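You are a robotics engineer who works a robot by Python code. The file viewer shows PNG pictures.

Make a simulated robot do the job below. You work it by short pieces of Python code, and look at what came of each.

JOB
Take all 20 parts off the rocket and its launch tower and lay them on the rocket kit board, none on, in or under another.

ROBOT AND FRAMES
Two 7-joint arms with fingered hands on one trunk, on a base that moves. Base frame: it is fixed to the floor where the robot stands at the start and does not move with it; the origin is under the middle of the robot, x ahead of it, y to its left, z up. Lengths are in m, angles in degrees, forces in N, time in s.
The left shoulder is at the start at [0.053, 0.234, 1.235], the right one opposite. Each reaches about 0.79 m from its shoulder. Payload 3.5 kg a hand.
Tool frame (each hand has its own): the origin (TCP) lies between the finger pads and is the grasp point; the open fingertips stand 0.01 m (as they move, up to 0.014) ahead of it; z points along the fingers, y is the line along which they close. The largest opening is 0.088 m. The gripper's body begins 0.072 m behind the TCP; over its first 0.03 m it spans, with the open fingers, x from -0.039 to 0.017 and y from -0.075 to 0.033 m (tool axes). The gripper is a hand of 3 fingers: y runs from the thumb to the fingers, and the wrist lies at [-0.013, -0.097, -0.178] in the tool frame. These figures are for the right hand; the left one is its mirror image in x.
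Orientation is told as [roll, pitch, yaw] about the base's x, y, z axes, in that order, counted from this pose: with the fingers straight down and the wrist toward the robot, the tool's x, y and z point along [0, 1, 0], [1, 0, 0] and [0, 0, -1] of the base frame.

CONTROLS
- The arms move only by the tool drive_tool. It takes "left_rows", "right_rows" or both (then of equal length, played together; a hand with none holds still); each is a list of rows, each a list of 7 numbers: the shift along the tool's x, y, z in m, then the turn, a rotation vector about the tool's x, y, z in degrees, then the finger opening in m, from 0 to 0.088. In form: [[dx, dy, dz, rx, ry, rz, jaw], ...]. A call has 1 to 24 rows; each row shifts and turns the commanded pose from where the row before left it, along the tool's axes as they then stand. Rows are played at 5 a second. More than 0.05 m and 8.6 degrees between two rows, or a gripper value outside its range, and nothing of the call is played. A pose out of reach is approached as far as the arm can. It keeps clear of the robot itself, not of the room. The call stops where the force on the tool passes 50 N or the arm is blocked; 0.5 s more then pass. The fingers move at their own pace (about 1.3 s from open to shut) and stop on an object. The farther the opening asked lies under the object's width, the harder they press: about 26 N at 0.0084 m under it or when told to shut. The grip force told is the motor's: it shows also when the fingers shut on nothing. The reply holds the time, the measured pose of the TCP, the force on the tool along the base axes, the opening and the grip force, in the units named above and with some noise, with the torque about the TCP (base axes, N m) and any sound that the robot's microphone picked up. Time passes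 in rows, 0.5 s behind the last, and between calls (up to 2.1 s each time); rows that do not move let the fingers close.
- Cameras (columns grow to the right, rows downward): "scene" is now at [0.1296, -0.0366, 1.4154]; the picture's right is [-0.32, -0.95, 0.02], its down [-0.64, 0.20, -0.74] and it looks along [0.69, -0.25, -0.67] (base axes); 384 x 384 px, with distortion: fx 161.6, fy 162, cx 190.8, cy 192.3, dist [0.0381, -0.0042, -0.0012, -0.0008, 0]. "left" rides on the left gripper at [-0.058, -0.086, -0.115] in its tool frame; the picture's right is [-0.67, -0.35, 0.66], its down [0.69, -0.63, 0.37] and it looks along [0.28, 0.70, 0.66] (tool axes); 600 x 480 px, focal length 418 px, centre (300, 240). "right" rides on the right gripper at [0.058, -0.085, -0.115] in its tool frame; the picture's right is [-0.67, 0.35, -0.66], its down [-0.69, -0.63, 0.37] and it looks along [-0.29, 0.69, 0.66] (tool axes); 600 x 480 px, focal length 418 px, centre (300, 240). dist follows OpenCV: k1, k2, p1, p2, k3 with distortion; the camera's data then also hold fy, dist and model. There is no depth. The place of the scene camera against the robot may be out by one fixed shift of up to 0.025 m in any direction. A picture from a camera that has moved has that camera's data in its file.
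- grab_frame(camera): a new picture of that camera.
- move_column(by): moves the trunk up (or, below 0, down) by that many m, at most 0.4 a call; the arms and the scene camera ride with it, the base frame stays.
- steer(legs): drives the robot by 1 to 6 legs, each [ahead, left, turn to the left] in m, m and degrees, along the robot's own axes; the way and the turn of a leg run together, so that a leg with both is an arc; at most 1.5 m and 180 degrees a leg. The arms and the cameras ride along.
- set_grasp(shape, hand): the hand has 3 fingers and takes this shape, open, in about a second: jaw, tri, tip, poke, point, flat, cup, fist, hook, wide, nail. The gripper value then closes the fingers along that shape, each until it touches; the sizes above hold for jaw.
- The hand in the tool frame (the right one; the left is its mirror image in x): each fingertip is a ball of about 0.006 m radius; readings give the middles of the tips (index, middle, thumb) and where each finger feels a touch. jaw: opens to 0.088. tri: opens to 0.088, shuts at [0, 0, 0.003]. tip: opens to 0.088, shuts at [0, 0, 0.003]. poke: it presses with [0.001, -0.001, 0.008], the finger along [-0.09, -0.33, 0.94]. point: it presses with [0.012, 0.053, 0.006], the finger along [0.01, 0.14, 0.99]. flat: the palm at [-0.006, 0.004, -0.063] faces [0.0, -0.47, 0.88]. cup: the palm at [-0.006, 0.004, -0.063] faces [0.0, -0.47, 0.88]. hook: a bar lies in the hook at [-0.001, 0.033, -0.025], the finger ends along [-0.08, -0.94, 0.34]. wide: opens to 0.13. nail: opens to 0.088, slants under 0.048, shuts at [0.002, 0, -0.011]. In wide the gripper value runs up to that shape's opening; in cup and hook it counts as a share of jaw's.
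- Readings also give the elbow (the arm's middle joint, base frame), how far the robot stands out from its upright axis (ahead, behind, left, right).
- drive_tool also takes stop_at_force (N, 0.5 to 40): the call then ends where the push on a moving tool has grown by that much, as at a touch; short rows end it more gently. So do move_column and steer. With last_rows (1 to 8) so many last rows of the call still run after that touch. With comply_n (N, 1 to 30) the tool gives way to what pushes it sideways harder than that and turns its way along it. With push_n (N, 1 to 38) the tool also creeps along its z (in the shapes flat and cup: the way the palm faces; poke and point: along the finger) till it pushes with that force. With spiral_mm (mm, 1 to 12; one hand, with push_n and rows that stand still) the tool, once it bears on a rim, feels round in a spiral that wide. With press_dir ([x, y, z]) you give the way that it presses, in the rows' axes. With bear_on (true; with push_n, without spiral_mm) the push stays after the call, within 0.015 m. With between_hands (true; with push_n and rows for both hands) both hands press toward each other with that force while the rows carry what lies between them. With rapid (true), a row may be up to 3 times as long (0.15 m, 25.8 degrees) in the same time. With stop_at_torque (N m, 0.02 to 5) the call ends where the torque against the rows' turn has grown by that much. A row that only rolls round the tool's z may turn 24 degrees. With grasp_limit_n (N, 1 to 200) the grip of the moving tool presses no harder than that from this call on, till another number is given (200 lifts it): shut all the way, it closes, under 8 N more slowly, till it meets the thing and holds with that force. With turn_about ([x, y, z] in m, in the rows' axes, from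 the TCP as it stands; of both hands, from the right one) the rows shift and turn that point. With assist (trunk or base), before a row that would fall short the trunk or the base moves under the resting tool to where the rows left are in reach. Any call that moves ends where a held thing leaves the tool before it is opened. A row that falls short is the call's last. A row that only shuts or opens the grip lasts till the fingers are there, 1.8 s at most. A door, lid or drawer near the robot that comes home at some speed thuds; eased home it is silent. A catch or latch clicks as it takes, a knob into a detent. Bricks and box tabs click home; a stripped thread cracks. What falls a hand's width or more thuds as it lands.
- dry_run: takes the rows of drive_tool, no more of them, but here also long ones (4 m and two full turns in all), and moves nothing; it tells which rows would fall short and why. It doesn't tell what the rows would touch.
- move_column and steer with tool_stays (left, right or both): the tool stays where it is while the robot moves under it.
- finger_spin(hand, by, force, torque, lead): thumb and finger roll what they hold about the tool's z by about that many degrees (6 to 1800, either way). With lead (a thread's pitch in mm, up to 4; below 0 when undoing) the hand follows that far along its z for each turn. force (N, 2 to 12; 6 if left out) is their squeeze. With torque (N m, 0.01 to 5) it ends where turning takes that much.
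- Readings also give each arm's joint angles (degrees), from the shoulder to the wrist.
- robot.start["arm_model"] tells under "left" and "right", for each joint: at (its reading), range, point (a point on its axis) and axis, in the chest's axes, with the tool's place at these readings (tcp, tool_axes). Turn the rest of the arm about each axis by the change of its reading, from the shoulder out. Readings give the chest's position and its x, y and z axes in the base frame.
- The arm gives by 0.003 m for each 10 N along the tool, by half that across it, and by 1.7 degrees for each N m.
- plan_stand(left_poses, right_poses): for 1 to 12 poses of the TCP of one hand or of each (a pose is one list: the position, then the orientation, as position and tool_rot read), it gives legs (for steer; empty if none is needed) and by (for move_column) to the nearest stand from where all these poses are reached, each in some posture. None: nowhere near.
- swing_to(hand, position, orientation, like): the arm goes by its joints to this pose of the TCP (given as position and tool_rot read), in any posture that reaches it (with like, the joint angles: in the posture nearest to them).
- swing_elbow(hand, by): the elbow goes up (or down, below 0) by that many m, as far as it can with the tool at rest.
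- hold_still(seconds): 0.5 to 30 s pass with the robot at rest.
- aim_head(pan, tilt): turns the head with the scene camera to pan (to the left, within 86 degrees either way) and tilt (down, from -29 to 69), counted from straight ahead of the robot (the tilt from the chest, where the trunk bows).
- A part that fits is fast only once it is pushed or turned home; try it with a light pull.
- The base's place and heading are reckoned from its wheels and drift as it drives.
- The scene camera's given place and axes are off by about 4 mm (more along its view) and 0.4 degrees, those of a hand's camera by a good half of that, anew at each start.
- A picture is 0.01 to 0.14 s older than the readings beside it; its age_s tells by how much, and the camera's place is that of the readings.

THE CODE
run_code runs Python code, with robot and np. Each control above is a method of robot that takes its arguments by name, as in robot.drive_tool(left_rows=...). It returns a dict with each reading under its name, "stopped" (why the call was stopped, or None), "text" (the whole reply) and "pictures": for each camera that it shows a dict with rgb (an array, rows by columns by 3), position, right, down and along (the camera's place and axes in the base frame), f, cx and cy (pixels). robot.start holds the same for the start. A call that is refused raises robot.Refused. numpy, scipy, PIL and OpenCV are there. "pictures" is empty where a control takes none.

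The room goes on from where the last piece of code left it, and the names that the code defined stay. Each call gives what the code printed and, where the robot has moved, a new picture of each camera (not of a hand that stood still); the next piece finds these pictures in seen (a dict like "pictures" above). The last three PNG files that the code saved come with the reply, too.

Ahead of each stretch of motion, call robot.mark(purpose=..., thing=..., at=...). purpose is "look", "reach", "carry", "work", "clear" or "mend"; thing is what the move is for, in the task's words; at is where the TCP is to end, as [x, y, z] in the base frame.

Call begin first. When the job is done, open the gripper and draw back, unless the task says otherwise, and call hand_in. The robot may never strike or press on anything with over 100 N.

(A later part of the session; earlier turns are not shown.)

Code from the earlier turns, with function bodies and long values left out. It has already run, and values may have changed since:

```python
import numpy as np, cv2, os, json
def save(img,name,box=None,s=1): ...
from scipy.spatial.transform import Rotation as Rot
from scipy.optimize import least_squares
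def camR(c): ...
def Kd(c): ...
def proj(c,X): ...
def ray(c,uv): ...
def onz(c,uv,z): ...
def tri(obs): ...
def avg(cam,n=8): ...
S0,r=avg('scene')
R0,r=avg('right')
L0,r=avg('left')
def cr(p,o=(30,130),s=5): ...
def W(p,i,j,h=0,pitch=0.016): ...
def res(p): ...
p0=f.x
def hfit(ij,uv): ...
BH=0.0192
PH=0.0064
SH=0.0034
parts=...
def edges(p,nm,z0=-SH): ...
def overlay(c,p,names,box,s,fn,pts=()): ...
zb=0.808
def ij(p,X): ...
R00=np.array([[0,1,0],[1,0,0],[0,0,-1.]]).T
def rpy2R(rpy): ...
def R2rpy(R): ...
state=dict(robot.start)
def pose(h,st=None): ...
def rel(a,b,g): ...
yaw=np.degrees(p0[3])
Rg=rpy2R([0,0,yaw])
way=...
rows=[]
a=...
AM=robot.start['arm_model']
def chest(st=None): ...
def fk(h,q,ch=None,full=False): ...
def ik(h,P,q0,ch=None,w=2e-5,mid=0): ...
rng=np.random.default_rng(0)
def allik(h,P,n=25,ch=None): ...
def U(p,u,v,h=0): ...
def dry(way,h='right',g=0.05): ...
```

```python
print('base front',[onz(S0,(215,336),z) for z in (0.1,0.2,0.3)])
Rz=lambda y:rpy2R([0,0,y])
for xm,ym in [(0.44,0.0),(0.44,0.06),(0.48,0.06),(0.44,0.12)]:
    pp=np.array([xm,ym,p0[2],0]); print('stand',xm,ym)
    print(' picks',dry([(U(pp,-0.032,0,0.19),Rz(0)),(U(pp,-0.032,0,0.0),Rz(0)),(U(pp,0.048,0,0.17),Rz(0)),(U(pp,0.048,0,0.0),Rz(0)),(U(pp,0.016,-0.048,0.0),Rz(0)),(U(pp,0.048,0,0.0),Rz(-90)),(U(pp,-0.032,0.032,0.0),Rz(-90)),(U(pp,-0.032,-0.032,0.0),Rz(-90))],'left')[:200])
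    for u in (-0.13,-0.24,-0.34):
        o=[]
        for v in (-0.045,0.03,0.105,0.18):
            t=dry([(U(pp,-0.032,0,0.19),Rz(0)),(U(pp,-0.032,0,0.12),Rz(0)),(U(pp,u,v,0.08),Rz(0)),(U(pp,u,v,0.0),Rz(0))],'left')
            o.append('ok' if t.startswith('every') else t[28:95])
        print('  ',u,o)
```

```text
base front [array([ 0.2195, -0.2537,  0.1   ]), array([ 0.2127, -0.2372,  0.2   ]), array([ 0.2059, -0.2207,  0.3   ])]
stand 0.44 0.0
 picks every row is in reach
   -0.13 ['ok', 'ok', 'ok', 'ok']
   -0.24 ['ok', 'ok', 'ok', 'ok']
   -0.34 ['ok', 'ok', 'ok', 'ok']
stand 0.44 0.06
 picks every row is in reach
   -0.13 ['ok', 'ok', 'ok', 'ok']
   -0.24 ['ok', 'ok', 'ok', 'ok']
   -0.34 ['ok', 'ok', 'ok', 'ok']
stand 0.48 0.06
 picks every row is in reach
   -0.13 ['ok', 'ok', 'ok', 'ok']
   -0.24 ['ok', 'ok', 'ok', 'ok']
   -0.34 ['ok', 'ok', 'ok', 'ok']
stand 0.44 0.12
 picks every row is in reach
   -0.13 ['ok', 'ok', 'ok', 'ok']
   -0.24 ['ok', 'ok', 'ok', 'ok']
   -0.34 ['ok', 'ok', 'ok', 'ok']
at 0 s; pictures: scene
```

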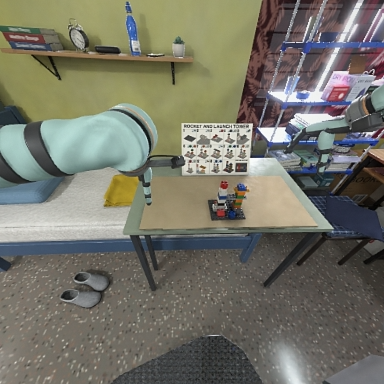

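```python
def upd(r):
    for k,v in r.items():
        if k not in('pictures',): state[k]=v
    return r
th=p0[3]; R2=lambda t:np.array([[np.cos(t),-np.sin(t)],[np.sin(t),np.cos(t)]])
goal=p0[:2]-R2(th)@np.array([0.46,0.04])
x0,y0,h0=state['robot x, y, heading']; d=R2(-np.radians(h0))@(goal-[x0,y0]); t=th-np.radians(h0)
V=np.array([[np.sin(t)/t,-(1-np.cos(t))/t],[(1-np.cos(t))/t,np.sin(t)/t]])
leg=list(np.linalg.solve(V,d))+[np.degrees(t)]; print(goal,leg)
robot.mark(purpose='reach',thing='the rocket and its launch tower',at=list(U(p0,0.07,0.01,0.31)))
r=upd(robot.steer(legs=[leg])); print(r['text'])
robot.mark(purpose='look',thing='the rocket and the rocket kit board',at=list(state['left_position']))
r=upd(robot.aim_head(pan=8,tilt=50)); print(r['stopped'])
```

```text
[ 0.1251 -0.2954] [np.float64(0.16395077614480288), np.float64(-0.2747244434773745), np.float64(-14.627862963655033)]
time: 2.8
left_position: [0.5769, -0.453, 1.1261]
left_tool_rot: [0.1, 0.1, -14.8]
left_force: [-0.8, 0.9, 0.0]
left_moment: [-0.02, -0.02, -0.01]
left_finger_gap: 0.0876
left_grasp_force: 0.1
left_shape: jaw
left_fingertips: [[-0.0046, 0.0494, 0.0024], [0.0086, 0.0503, 0.0027], [-0.0006, -0.0505, 0.0011]]
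left_joint angles: [97.4, 32.5, -67.3, 103.4, 100.6, -116.6, 127.4]
left_elbow: [0.5385, -0.1303, 1.2765]
right_position: [0.389, -0.8025, 1.1964]
right_tool_rot: [0.3, 0.1, -14.8]
right_force: [0.2, -0.2, -0.1]
right_moment: [-0.01, 0.05, 0.03]
right_finger_gap: 0.0876
right_grasp_force: 0.0
right_shape: jaw
right_fingertips: [[0.0047, 0.0489, 0.0021], [-0.0087, 0.0501, 0.003], [-0.0002, -0.0504, 0.0011]]
right_joint angles: [63.1, 125.2, -47.4, 122.4, -91.8, 65.3, -172.4]
right_elbow: [0.0032, -0.7911, 1.3621]
trunk travel left (down, up): [-0.293, 0.162]
robot x, y, heading: [0.1273, -0.3042, -14.8]
stands out: [0.534, 0.262, 0.322, 0.58]
chest position: [0.1224, -0.3062, 1.2178]
chest axes: [[0.9639, -0.256, -0.0733], [0.2569, 0.9664, 0.0024], [0.0702, -0.0211, 0.9973]]
head pan, tilt: [-18.9, 38.4]
None
at 4 s; pictures: scene, right, left
```

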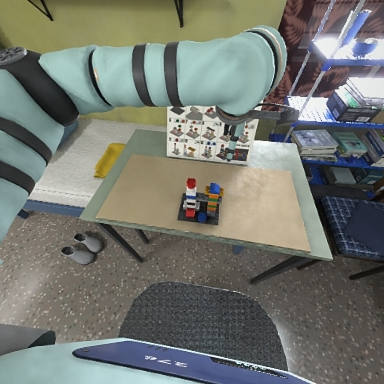

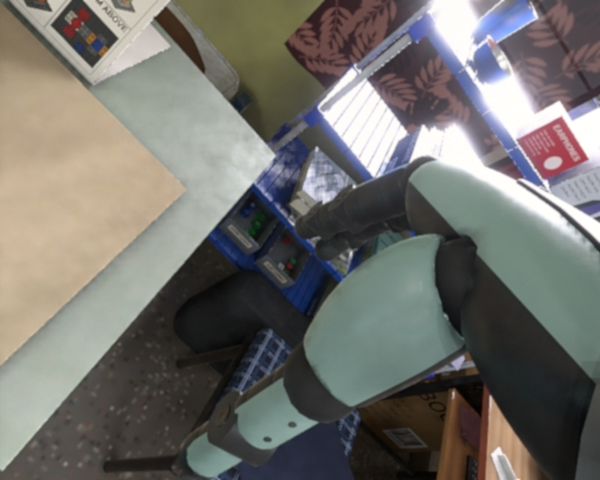

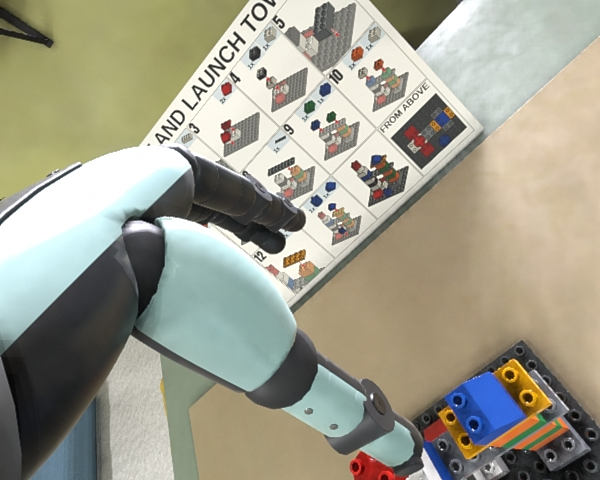

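```python
L1,_=avg('left'); S1,_=avg('scene'); R1,_=avg('right',4)
overlay(L1,p0,parts,(340,320,600,480),4.5,'a.png')
save(L1['rgb'],'b.png',(340,320,600,480),4.5)
save(L1['rgb'],'c.png',(200,0,490,300),3.5)
```

```text
at 4 s; pictures: a.png, b.png, c.png
```

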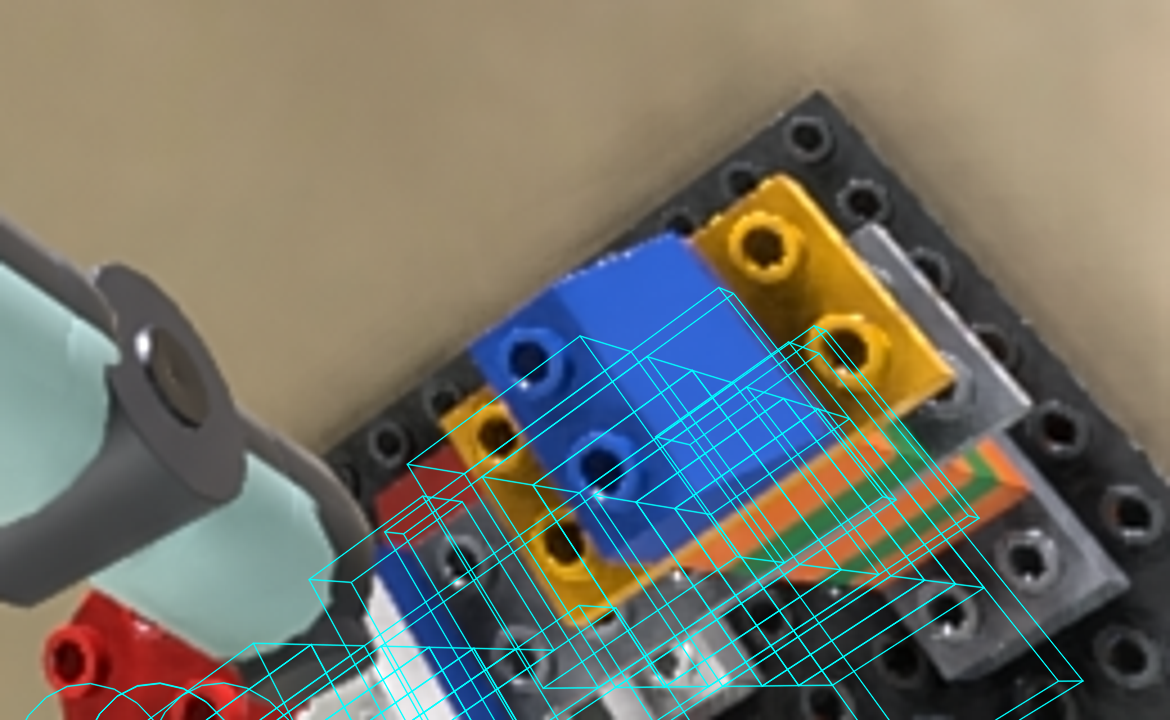

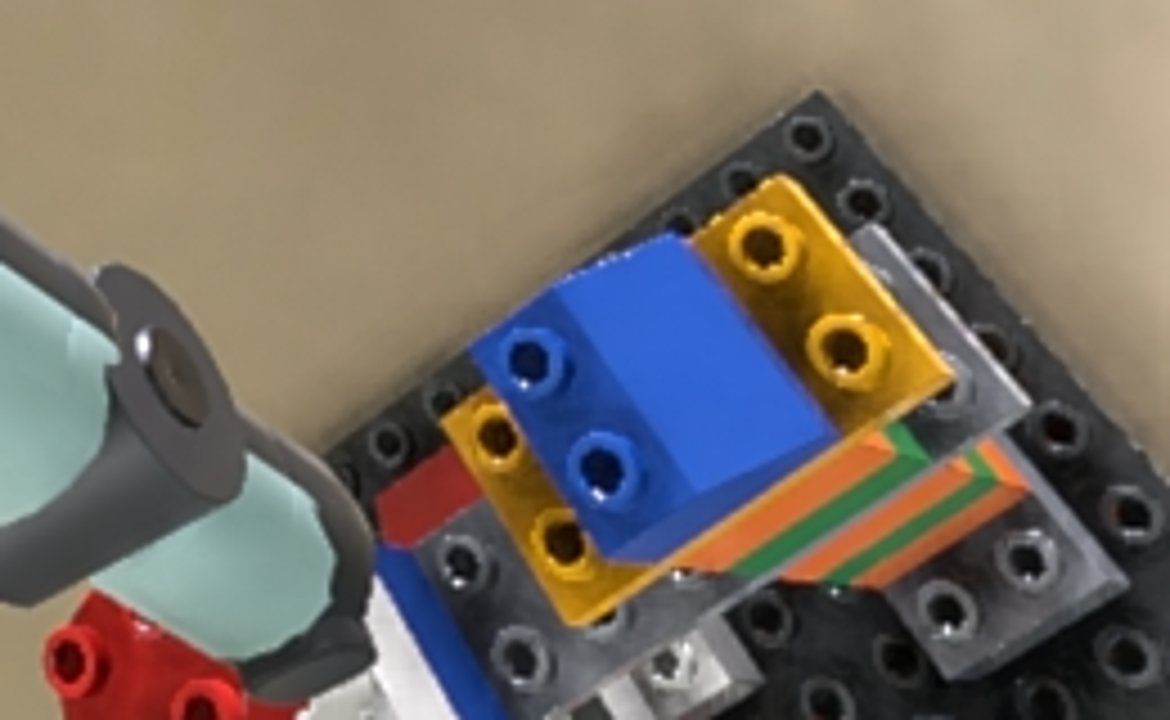

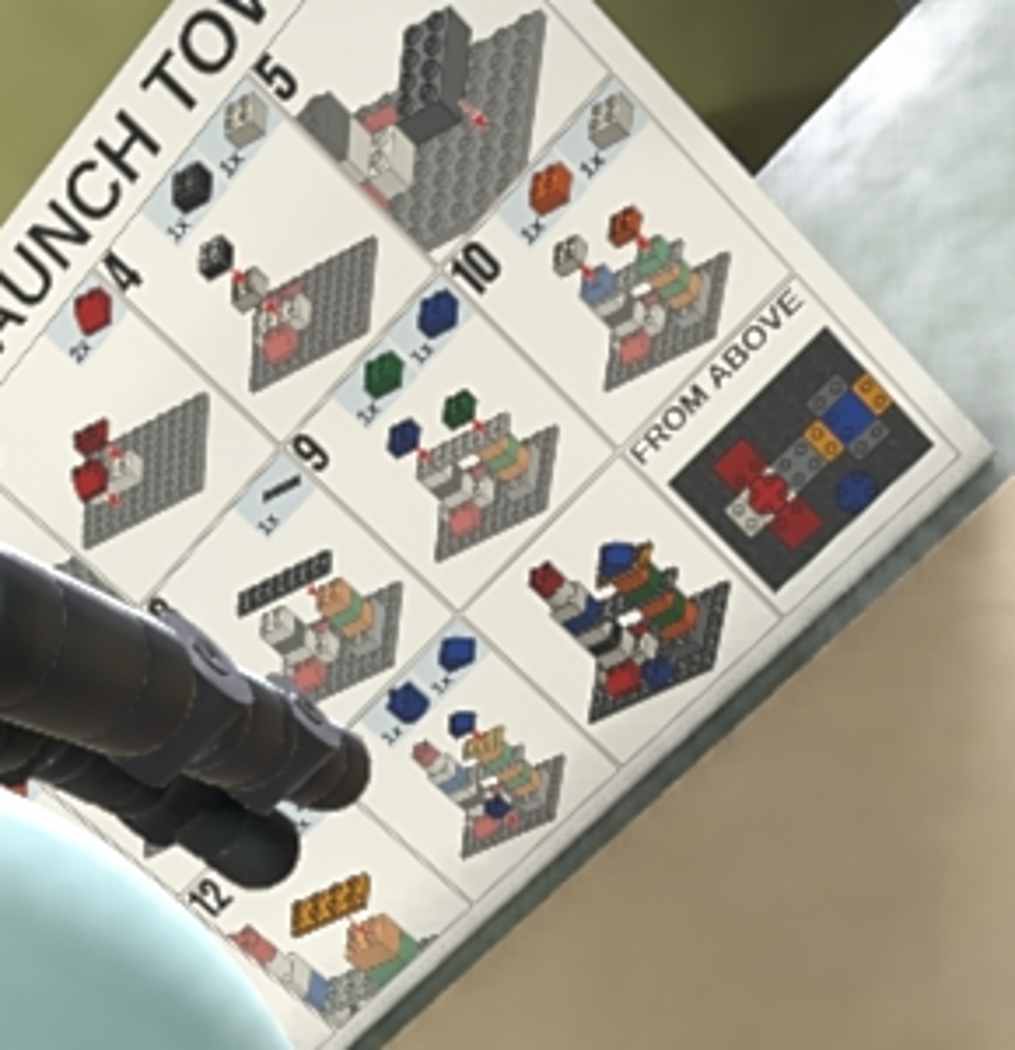

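```python
hy=6*BH+2*PH
o1=[((9,7,0),(808,137)),((9,6,0),(863,200)),((9,3,0),(1059,427)),((9,2,0),(1133,511)),((8,1,0),(1127,658)),((2,7,0),(389,442)),
((8,2,BH),(1033,560)),((7,2,BH),(950,611)),((9,4,hy),(764,245)),((9,3,hy),(846,349)),((6,4,hy),(497,436)),((6,3,hy),(564,542)),
((7,4,hy+BH),(526,361)),((7,3,hy+BH),(600,468)),((5,4,4*BH+PH),(464,564)),((5,3,4*BH+PH),(523,659))]
o1=[(a,cr(b,(340,320),4.5)) for a,b in o1]
def res(p): return np.concatenate([proj(L1,W(p,*a))[0]-b for a,b in o1])
f=least_squares(res,p0); p1=f.x; print(p1,np.degrees(p1[3]),f.fun.reshape(-1,2).round(1).T)
overlay(L1,p1,parts,(340,320,600,480),4.5,'a.png')
overlay(S1,p1,parts,(165,165,240,235),12,'b.png')
state['left_fingertips']
def toolpts(h,pts,st=None):
    P,R=pose(h,st); return [P+R@np.array(x) for x in pts]
overlay(L1,p1,[],(220,170,480,480),3.5,'c.png',pts=toolpts('left',state['left_fingertips']))
```

```text
[ 0.5794 -0.3943  0.835  -0.2645] -15.151962233146413 [[-1.8 -0.9  0.4  1.   1.4 -4.2 -0.9 -0.9 -2.2 -1.3 -4.2 -3.7 -3.7 -3.3 12.5 13.3]
 [-0.9  0.3  1.5  2.5  2.5  2.   2.1  2.4 -0.6 -0.1  1.5  2.2  0.4  1.9 -9.4 -8.4]]
at 4 s; pictures: a.png, b.png, c.png
```

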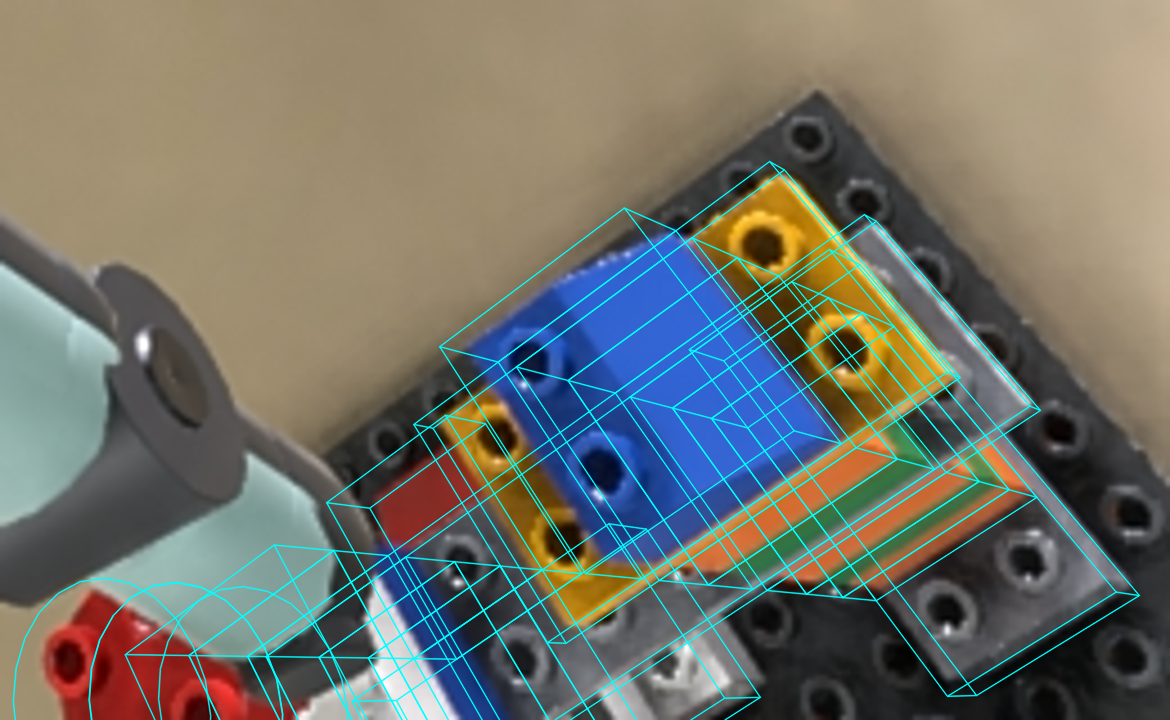

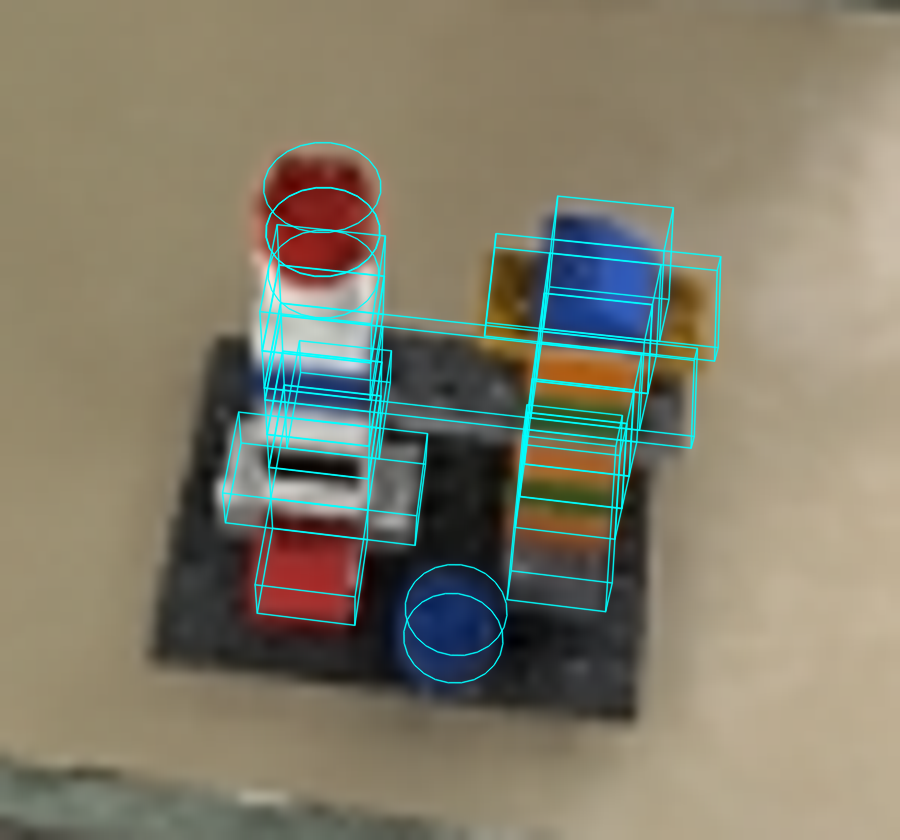

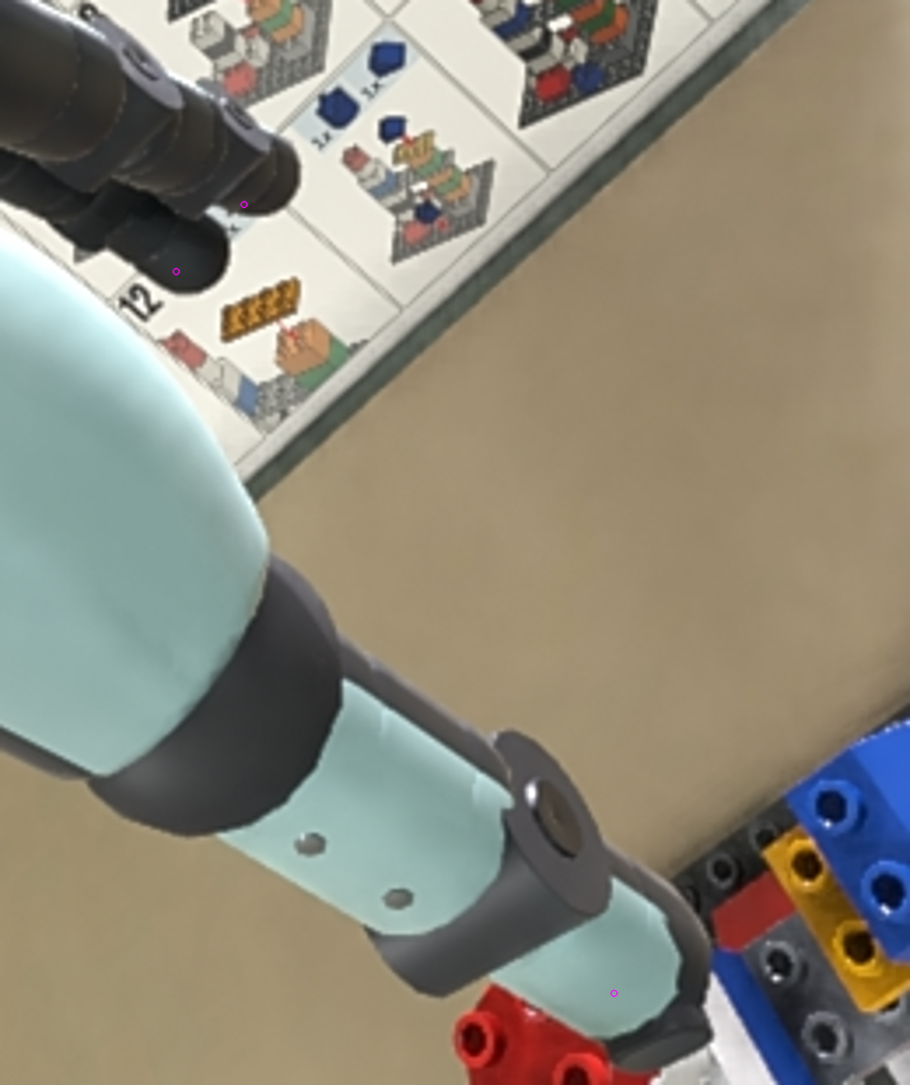

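```python
o1[-2]=((4,4,4*BH+PH),o1[-2][1]); o1[-1]=((4,3,4*BH+PH),o1[-1][1])
f=least_squares(res,p0); p1=f.x; print(p1,np.degrees(p1[3]),f.fun.reshape(-1,2).round(1).T)
def res2(p): return np.concatenate([proj(L1,W(p,a[0],a[1],a[2]*p[4]))[0]-b for a,b in o1])
f2=least_squares(res2,list(p1)+[1]); print(f2.x,f2.fun.reshape(-1,2).round(1).T)
overlay(L1,p1,parts,(340,320,600,480),4.5,'a.png')
print(ij(p1,state['left_position']))
```

```text
[ 0.5825 -0.3941  0.8224 -0.2676] -15.332452763311691 [[-0.3  0.2  0.1  0.1  0.4 -0.6 -1.1 -0.5  0.2  0.3  0.2  0.2  0.8  0.7 -0.5 -0.9]
 [-0.1  0.7  0.5  0.8 -0.3  0.6  0.  -0.1 -0.3 -0.7 -0.1 -0.3 -0.5 -0.   0.1  0.4]]
[ 0.5826 -0.394   0.821  -0.2674  1.0093] [[-0.1  0.5  0.2  0.1  0.5 -0.1 -1.  -0.4 -0.   0.1  0.1  0.1  0.6  0.4 -0.4 -0.8]
 [ 0.2  0.9  0.6  0.9 -0.4  0.7  0.  -0.2 -0.3 -0.7 -0.2 -0.4 -0.5 -0.1  0.1  0.3]]
[0.0595 0.0094 0.3031]
at 4 s; pictures: a.png
```

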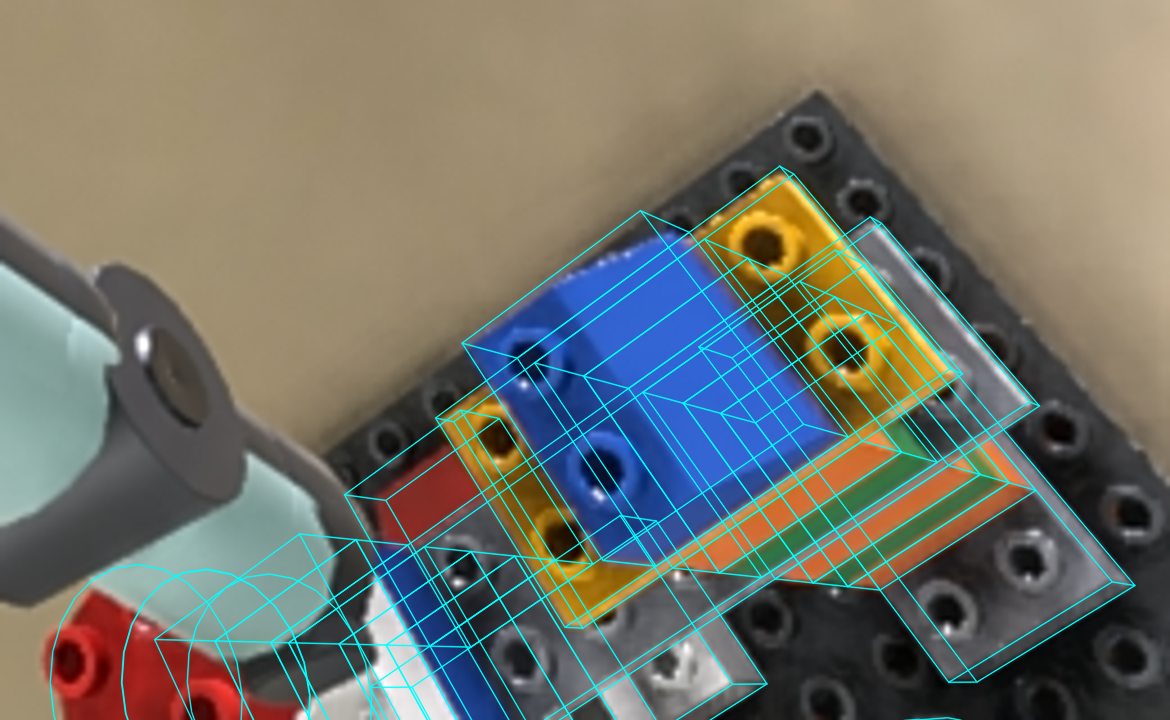

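```python
from scipy.spatial.transform import Slerp
def curve(pts,rad=0.03,n=400):
    pts=[np.array(p,float) for p in pts]; out=[pts[0]]
    rads=rad if np.ndim(rad) else [rad]*(len(pts)-2)
    for k in range(1,len(pts)-1):
        a,b,c=pts[k-1],pts[k],pts[k+1]; la,lc=np.linalg.norm(a-b),np.linalg.norm(c-b)
        ra=min(rads[k-1],la*(1 if k==1 else .5)); rc=min(rads[k-1],lc*(1 if k==len(pts)-2 else .5))
        A=b+(a-b)*ra/max(la,1e-9); C=b+(c-b)*rc/max(lc,1e-9)
        for t in np.linspace(0,1,15): out.append((1-t)**2*A+2*t*(1-t)*b+t*t*C)
    out.append(pts[-1]); out=np.array(out)
    s=np.r_[0,np.cumsum(np.linalg.norm(np.diff(out,axis=0),axis=1)+1e-9)]
    return out,s
def plan(h,pts,R1=None,g1=None,rad=0.03,vmax=0.04,rspan=(0,1),gspan=(0,1),start=None,g0=None,v0=0.012,v1=0.008):
    P0,R0_=start or pose(h); R1=R0_ if R1 is None else R1
    g0=G[h] if g0 is None else g0; g1=g0 if g1 is None else g1
    out,s=curve([P0]+list(pts),rad); L=s[-1]
    rv=Rot.from_matrix(R0_.T@R1).as_rotvec(); ang=np.degrees(np.linalg.norm(rv))
    ss=np.linspace(0,L,600); acc=0.012
    v=np.minimum(vmax,np.minimum(np.sqrt(v0**2*.3+2*acc*ss),np.sqrt(v1**2*.3+2*acc*.7*(L-ss))))
    inr=(ss/L>=rspan[0]-.03)&(ss/L<=rspan[1]+.03)
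    if ang>1: v=np.where(inr,np.minimum(v,8.0/ang*L*(rspan[1]-rspan[0])),v)
    T=np.r_[0,np.cumsum(np.diff(ss)/v[1:])]; n=int(np.ceil(T[-1]))
    sk=np.interp(np.linspace(0,T[-1],n+1)[1:],T,ss); poses=[]
    for x in sk:
        fr=np.clip((x/L-rspan[0])/(rspan[1]-rspan[0]),0,1); fg=np.clip((x/L-gspan[0])/(gspan[1]-gspan[0]),0,1)
        poses.append((np.array([np.interp(x,s,out[:,k]) for k in range(3)]),R0_@Rot.from_rotvec(rv*fr).as_matrix(),g0+(g1-g0)*fg))
    return poses
def torows(h,poses,start=None):
    a=start or pose(h); rows=[]
    for P,R,g in poses: rows.append([float(x) for x in rel(a,(P,R),g)]); a=(P,R)
    return rows
G={'left':0.088,'right':0.088}
def brief(r,h):
    P,R=pose(h,r); e=R2rpy(R)
    s=f"t={r['time']} uvh={(ij(pm,P)*1000).round(1)} rpy={e.round(1)} F={r[h+'_force']} M={r[h+'_moment']} gap={r[h+'_finger_gap']} grip={r[h+'_grasp_force']} stop={r['stopped']}"
    extra=[l for l in r['text'].split('\n') if not any(l.startswith(k) for k in('time','left_','right_','trunk','robot x','stands','chest','head'))]
    extra+=[l for l in r['text'].split('\n') if l.startswith(h) and ('touch' in l or 'feel' in l)]
    print(s,*extra)
LAST={}
def go(h,poses,check=True,**kw):
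    rows=torows(h,poses)
    assert len(rows)<=24,len(rows)
    if check:
        t=robot.dry_run(**{h+'_rows':rows})['text']
        assert t.startswith('every'),t
    r=upd(robot.drive_tool(**{h+'_rows':rows},**kw)); G[h]=rows[-1][6]; LAST[h]=poses[-1]; brief(r,h); return r
pm=p1.copy()
def Rm(y=0,p=None): return rpy2R([0,0,np.degrees((pm if p is None else p)[3])+y])
tgt=W(pm,2.5,3.5,8*BH+PH+0.028)
robot.mark(purpose='reach',thing='red round part on top of the rocket',at=list(W(pm,2.5,3.5,7.5*BH+PH)))
ps=plan('left',[tgt+[0,0,0.05],tgt],Rm(),0.056,rad=0.05); print(len(ps))
r=go('left',ps); print(r['text']); print(ij(pm,tgt))
```

```text
7
t=6.6 uvh=[-35.5  -1.2 192.1] rpy=[  0.   -0.1 -15.5] F=[0.0, -0.1, 0.6] M=[0.03, 0.03, 0.01] gap=0.0566 grip=0.1 stop=None left joints allow a turn about the tool's z of: [160.0, -80.0]
time: 6.6
left_position: [0.5907, -0.3595, 1.0145]
left_tool_rot: [0.0, -0.1, -15.5]
left_force: [0.0, -0.1, 0.6]
left_moment: [0.03, 0.03, 0.01]
left_finger_gap: 0.0566
left_grasp_force: 0.1
left_shape: jaw
left_fingertips: [[-0.0044, 0.0333, 0.0031], [0.0088, 0.0344, 0.0029], [-0.0006, -0.034, 0.0025]]
left_joint angles: [76.8, 45.4, -69.6, 118.9, 80.2, -107.9, 122.4]
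left_elbow: [0.5367, -0.0324, 1.194]
right_position: [0.3886, -0.8002, 1.1962]
right_tool_rot: [0.2, 0.1, -14.8]
right_force: [0.4, -0.5, -0.1]
right_moment: [0.0, -0.01, -0.02]
right_finger_gap: 0.0876
right_grasp_force: 0.1
right_shape: jaw
right_fingertips: [[0.0047, 0.0489, 0.0021], [-0.0087, 0.0501, 0.003], [-0.0002, -0.0504, 0.0011]]
right_joint angles: [63.0, 125.1, -47.6, 122.4, -91.8, 65.0, -172.5]
right_elbow: [0.002, -0.7901, 1.3659]
left joints allow a turn about the tool's z of: [160.0, -80.0]
trunk travel left (down, up): [-0.293, 0.162]
robot x, y, heading: [0.1273, -0.3041, -14.8]
stands out: [0.519, 0.262, 0.421, 0.578]
chest position: [0.1225, -0.3036, 1.2174]
chest axes: [[0.964, -0.2561, -0.0721], [0.2568, 0.9665, 0.001], [0.0694, -0.0195, 0.9974]]
head pan, tilt: [7.9, 50.0]
[-0.032 -0.     0.188]
at 7 s; pictures: scene, left
```

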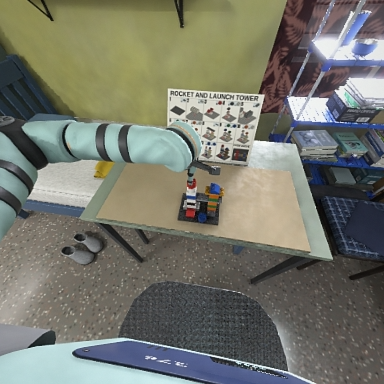

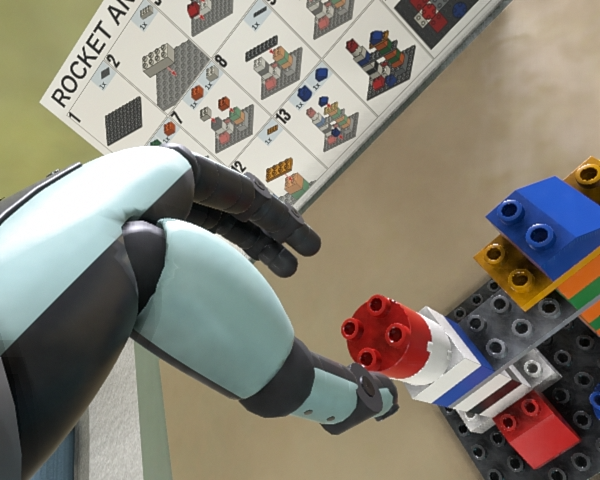

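```python
L2,rr=avg('left'); print(rr.keys())
# camera in tool frame from start
def cam_in_tool(h,c,st):
    P,R=pose(h,st); return R.T@(c['position']-P),R.T@camR(c)
print(cam_in_tool('left',L0,robot.start)); print(cam_in_tool('left',L2,state)); print(cam_in_tool('left',r['pictures']['left'],state))
print(L2['position'],r['pictures']['left']['position'],seen['left']['position'])
overlay(L2,pm,parts,(320,150,600,480),3.5,'a.png')
save(L2['rgb'],'b.png',(320,150,600,480),3.5)
```

```text
dict_keys(['stopped', 'text', 'taken', 'pictures'])
(array([-0.0589, -0.0856, -0.1139]), array([[-0.6689,  0.6872,  0.2836],
       [-0.3498, -0.6275,  0.6956],
       [ 0.6559,  0.3661,  0.6601]]))
(array([-0.0583, -0.0847, -0.1132]), array([[-0.6707,  0.6842,  0.2864],
       [-0.3485, -0.6315,  0.6926],
       [ 0.6548,  0.3647,  0.662 ]]))
Traceback (most recent call last):
  File "code14", line 6, in <module>
    print(cam_in_tool('left',L0,robot.start)); print(cam_in_tool('left',L2,state)); print(cam_in_tool('left',r['pictures']['left'],state))
                                                                                                             ~~~~~~~~~~~~~^^^^^^^^
KeyError: 'left'
at 7 s; pictures: none, as the robot has not moved
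```

```python
print(r['pictures'].keys(), L2['position'],seen['left']['position'])
cs=[robot.grab_frame(camera='left')['pictures']['left'] for _ in range(5)]
for c in cs: print(c['position'],c['along'])
overlay(L2,pm,parts,(320,150,600,480),3.5,'a.png')
save(L2['rgb'],'b.png',(320,150,600,480),3.5)
```

```text
dict_keys([]) [ 0.4933 -0.393   1.1276] [ 0.4933 -0.393   1.1276]
[ 0.4933 -0.393   1.1276] [ 0.7451  0.0906 -0.6608]
[ 0.4933 -0.393   1.1276] [ 0.7451  0.0906 -0.6608]
[ 0.4933 -0.393   1.1276] [ 0.7451  0.0906 -0.6608]
[ 0.4933 -0.393   1.1276] [ 0.7451  0.0906 -0.6608]
[ 0.4933 -0.393   1.1276] [ 0.7451  0.0906 -0.6608]
at 7 s; pictures: a.png, b.png
```

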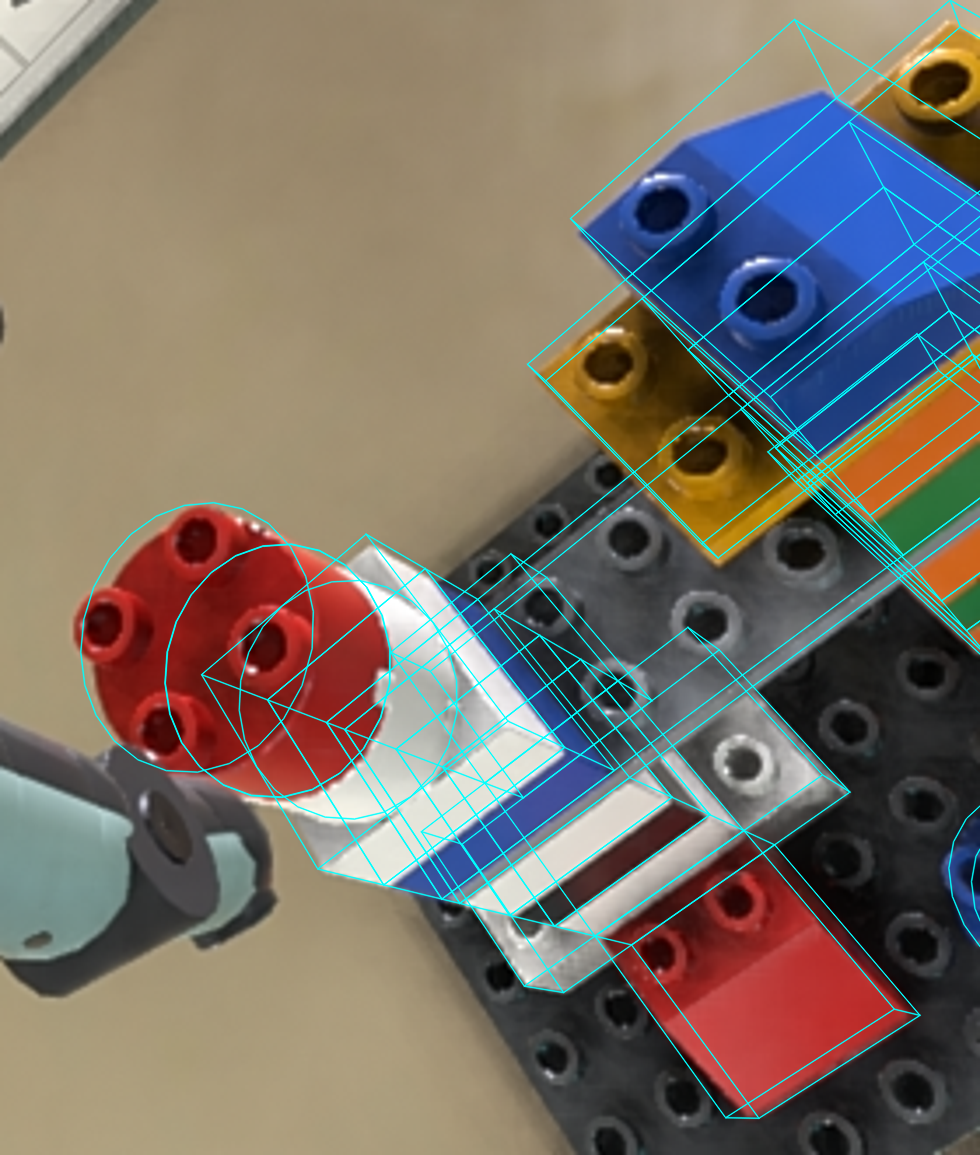

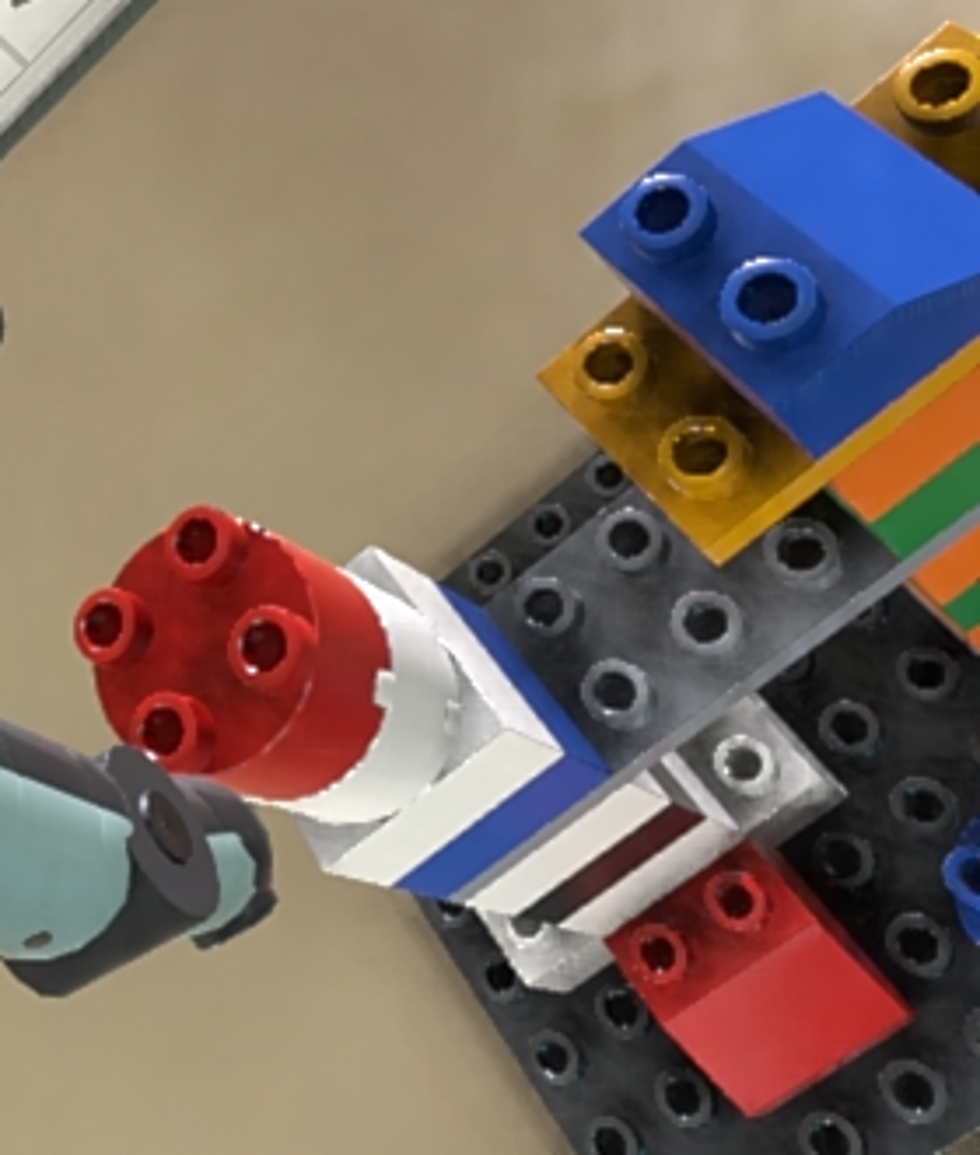

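```python
present=list(parts)
def studs(names):
    S=[]; cov={}
    for nm in names:
        i0,i1,j0,j1,zb,h,k=parts[nm]
        for i in range(i0,i1+1):
            for j in range(j0,j1+1): cov.setdefault((i,j),[]).append(round(zb,4))
    for i in range(10):
        for j in range(8):
            if 0 not in cov.get((i,j),[]): S.append((i,j,0.))
    for nm in names:
        i0,i1,j0,j1,zb,h,k=parts[nm]
        for i in range(i0,i1+1):
            for j in range(j0,j1+1):
                if k=='s-j' and j==j0 or k=='s+j' and j==j1 or k=='s+i' and i==i1: continue
                if round(zb+h,4) not in cov[(i,j)]: S.append((i,j,zb+h))
    return S
def occluded(p,X,C,names,m=0.003):
    a=ij(p,X); b=ij(p,C); d=b-a
    for nm in names:
        i0,i1,j0,j1,zb,h,k=parts[nm]
        if zb+h<=a[2]+1e-4: continue
        lo=np.array([(i0-5)*.016-m,(j0-4)*.016-m,zb-SH-m]); hi=np.array([(i1-4)*.016+m,(j1-3)*.016+m,zb+h+.001])
        t1=(lo-a)/d; t2=(hi-a)/d
        if np.minimum(t1,t2).max()<np.maximum(t1,t2).min() and np.maximum(t1,t2).min()>0: return True
    return False
def findstud(c,X,srch=0.003,g=None):
    st=0.0002; n=int((0.0052+srch)/st); a=np.arange(-n,n+1)*st
    gx,gy=np.meshgrid(a,a); Pts=X+np.stack([gx.ravel(),gy.ravel(),0*gx.ravel()],1)
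    Y=(Pts-c['position'])@camR(c)
    if Y[:,2].min()<0.02: return None
    uv=(Y[:,:2]/Y[:,2:]*c['f']+[c['cx'],c['cy']]).reshape(2*n+1,2*n+1,2).astype(np.float32)
    if uv.min()<0 or uv[...,0].max()>599 or uv[...,1].max()>479: return None
    pt=np.log(cv2.remap(g,uv[...,0],uv[...,1],cv2.INTER_CUBIC).clip(0,255)+12)
    m=int(0.0044/st); b=np.arange(-m,m+1)*st; rr=np.hypot(*np.meshgrid(b,b))
    T=np.clip((rr-0.0031)/0.0003,-1,1).astype(np.float32); mask=((rr<0.0044)&(rr>0.0015)).astype(np.float32)
    sc=cv2.matchTemplate(pt.astype(np.float32),T,cv2.TM_CCOEFF_NORMED,mask=mask); sc=np.nan_to_num(sc,nan=0,posinf=0,neginf=0)
    k=np.unravel_index(sc.argmax(),sc.shape)
    if min(k)==0 or max(k)==sc.shape[0]-1: return None
    o=(np.array(k[::-1])-(sc.shape[0]-1)/2)*st
    return proj(c,X+[o[0],o[1],0])[0],sc.max()
def detect(c,p,names,thr=0.62,srch=0.003):
    g=c['rgb'].max(2).astype(np.float32); out=[]
    for s in studs(names):
        X=W(p,*s)
        if occluded(p,X,c['position'],names): continue
        f=findstud(c,X,srch,g)
        if f and f[1]>thr: out.append((s,f[0]))
    return out
def fitpose(c,p,names,**kw):
    D=detect(c,p,names,**kw)
    f=least_squares(lambda q:np.concatenate([proj(c,W(q,*s))[0]-uv for s,uv in D]),p,loss='soft_l1',f_scale=0.5,x_scale=[1e-3]*3+[1e-2])
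    return f.x,D,np.median(np.abs(f.fun))
views=[]
for c in (L1,L2):
    q,D,e=fitpose(c,pm,present); print(len(D),e,(ij(pm,q[:3])*1000).round(2),np.degrees(q[3])); views.append((c,D))
def Wv(p,s,pitch,hs): return W(p,s[0],s[1],s[2]*hs,pitch)
def corr(c,x):
    c=dict(c); R=camR(c); Rn=R@Rot.from_rotvec(x[:3]).as_matrix()
    c['position']=c['position']+R@x[3:6]; c['right'],c['down'],c['along']=Rn.T; return c
def rj(x):
    o=[np.concatenate([proj(cc,Wv(x[:4],s,x[4],x[5]))[0]-uv for s,uv in D]) for cc,D in [(corr(c,x[6:12]),D) for c,D in views]]
    return np.concatenate(o+[x[6:9]/0.003*.5,x[9:12]/0.0015*.5])
f=least_squares(rj,np.r_[pm,0.016,1,np.zeros(6)],loss='soft_l1',f_scale=0.5,x_scale=[1e-3]*3+[1e-2,1e-4,1e-2]+[1e-3]*6)
print(f.x[:6],(ij(pm,f.x[:3])*1000).round(2),np.degrees(f.x[6:9]),f.x[9:]*1000,np.median(np.abs(f.fun)))
print([(s,np.round(proj(L2,W(q,*s))[0]-uv,1)) for s,uv in views[1][1] if s[2]>0.1])
```

```text
10 0.20700386265983184 [-0.57  0.59 -2.01] -15.510105904655267
19 0.13678814496498148 [-0.64  0.27 -2.45] -15.415063839499549
[ 0.5826 -0.3929  0.8198 -0.2668  0.016   1.0028] [-1.13 -0.18 -2.59] [-0.1742 -0.0577 -0.0514] [-0.0163  0.0527 -0.0151] 0.12527483876408496
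[((2, 3, 0.15999999999999998), array([-0. ,  0.2])), ((2, 4, 0.15999999999999998), array([0.3, 0. ])), ((3, 3, 0.15999999999999998), array([ 0.1, -0.1])), ((3, 4, 0.15999999999999998), array([ 0.4, -0.3])), ((6, 3, 0.128), array([ 0.3, -0.2])), ((6, 4, 0.128), array([ 0.2, -0.1])), ((7, 3, 0.1472), array([-0.1, -0.2])), ((7, 4, 0.1472), array([-0.1, -0.1]))]
at 7 s; pictures: none, as the robot has not moved
```

```python
pm=q.copy()
TC={}
TC['left']=cam_in_tool('left',L0,robot.start)
def pose_from_cam(h,c):
    t,Rc=TC[h]; R=camR(c)@Rc.T; return c['position']-R@t,R
print(pose_from_cam('left',L2)[0],pose('left')[0],R2rpy(pose_from_cam('left',L2)[1]))
tgt=W(pm,2.5,3.5,7.5*BH+PH-SH+0.003)+Rm()@[-0.001,0,0]
ps=plan('left',[tgt+[0,0,0.015],tgt],Rm(),0.046,rad=0.015); print(len(ps),ij(pm,tgt))
r=go('left',ps)
r=upd(robot.drive_tool(left_rows=[[0,0,0,0,0,0,0.02]]*3,grasp_limit_n=8)); G['left']=0.02; brief(r,'left'); print(r['text'])
```

```text
[ 0.5913 -0.3587  1.0137] [ 0.5907 -0.3595  1.0145] [ -0.0222   0.0476 -15.245 ]
4 [-0.031 -0.     0.15 ]
t=7.8 uvh=[-31.7   0.  149. ] rpy=[  0.   -0.1 -15.5] F=[-0.3, 0.9, -0.7] M=[0.0, 0.01, -0.02] gap=0.0464 grip=0.1 stop=None left joints allow a turn about the tool's z of: [180.0, -40.0]
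t=9.8 uvh=[-31.2  -0.1 148.7] rpy=[  0.   -0.1 -15.5] F=[0.8, -0.1, 2.0] M=[0.03, -0.05, -0.01] gap=0.0247 grip=6.3 stop=None left joints allow a turn about the tool's z of: [180.0, -40.0] left_touch: [[-0.0025, 0.0128, 0.0031], [0.0098, 0.0159, 0.0028], [0.0022, -0.0139, 0.0016]]
time: 9.8
left_position: [0.5911, -0.3634, 0.9687]
left_tool_rot: [0.0, -0.1, -15.5]
left_force: [0.8, -0.1, 2.0]
left_mean force: [-0.14, 0.12, 0.46]
left_moment: [0.03, -0.05, -0.01]
left_finger_gap: 0.0247
left_grasp_force: 6.3
left_shape: jaw
left_fingertips: [[-0.005, 0.0159, 0.0039], [0.0086, 0.0203, 0.0031], [0.0008, -0.0182, 0.0015]]
left_touch: [[-0.0025, 0.0128, 0.0031], [0.0098, 0.0159, 0.0028], [0.0022, -0.0139, 0.0016]]
left_joint angles: [71.9, 42.4, -72.3, 116.1, 71.9, -104.6, 121.2]
left_elbow: [0.5303, -0.0403, 1.1641]
right_position: [0.3885, -0.8003, 1.1962]
right_tool_rot: [0.2, 0.1, -14.8]
right_force: [0.1, -0.4, 0.0]
right_mean force: [-0.09, 0.28, 0.07]
right_moment: [-0.03, 0.01, 0.01]
right_finger_gap: 0.0876
right_grasp_force: 0.0
right_shape: jaw
right_fingertips: [[0.0047, 0.0489, 0.0021], [-0.0087, 0.0501, 0.003], [-0.0002, -0.0504, 0.0011]]
right_joint angles: [63.0, 125.1, -47.6, 122.3, -91.8, 65.0, -172.4]
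right_elbow: [0.002, -0.7901, 1.3659]
left joints allow a turn about the tool's z of: [180.0, -40.0]
trunk travel left (down, up): [-0.293, 0.162]
robot x, y, heading: [0.1273, -0.3041, -14.8]
stands out: [0.513, 0.262, 0.414, 0.578]
chest position: [0.1223, -0.3037, 1.2174]
chest axes: [[0.964, -0.2561, -0.0719], [0.2568, 0.9665, 0.0011], [0.0692, -0.0195, 0.9974]]
head pan, tilt: [7.9, 50.0]
at 10 s; pictures: scene, left
```

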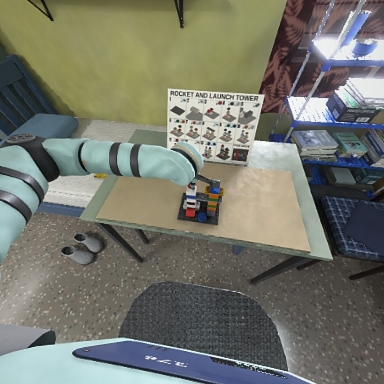

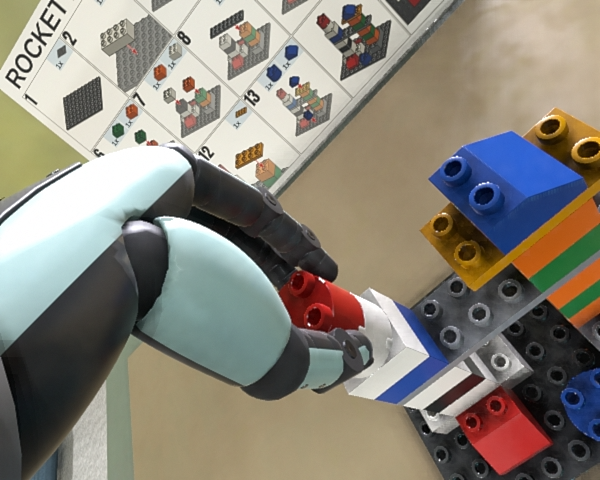

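```python
L3,_=avg('left')
q3,D,e=fitpose(L3,pm,present); print(len(D),e,(ij(pm,q3[:3])*1000).round(2),np.degrees(q3[3]))
P,R=pose_from_cam('left',L3); print('brick centre in tool',R.T@(W(q3,2.5,3.5,7.5*BH+PH-SH)-P))
T=np.array(state['left_touch']); F=np.array(state['left_fingertips'])
g=least_squares(lambda x:np.hypot(*(T[:,:2]-x[:2]).T)-x[2],[0,0,.016]); print(g.x)
g=least_squares(lambda x:np.hypot(*(F[:,:2]-x[:2]).T)-x[2],[0,0,.022]); print(g.x)
overlay(L3,q3,['red round','white round'],(240,190,440,420),5,'a.png',pts=[P+R@x for x in list(T)+list(F)])
save(L3['rgb'],'b.png',(240,190,440,420),5)
```

```text
20 0.3643268964759443 [-1.54  1.6  -1.39] -15.760852079764094
brick centre in tool [0.0021 0.0011 0.0025]
[0.0071 0.0007 0.0154]
[0.0075 0.0005 0.0198]
at 10 s; pictures: a.png, b.png
```

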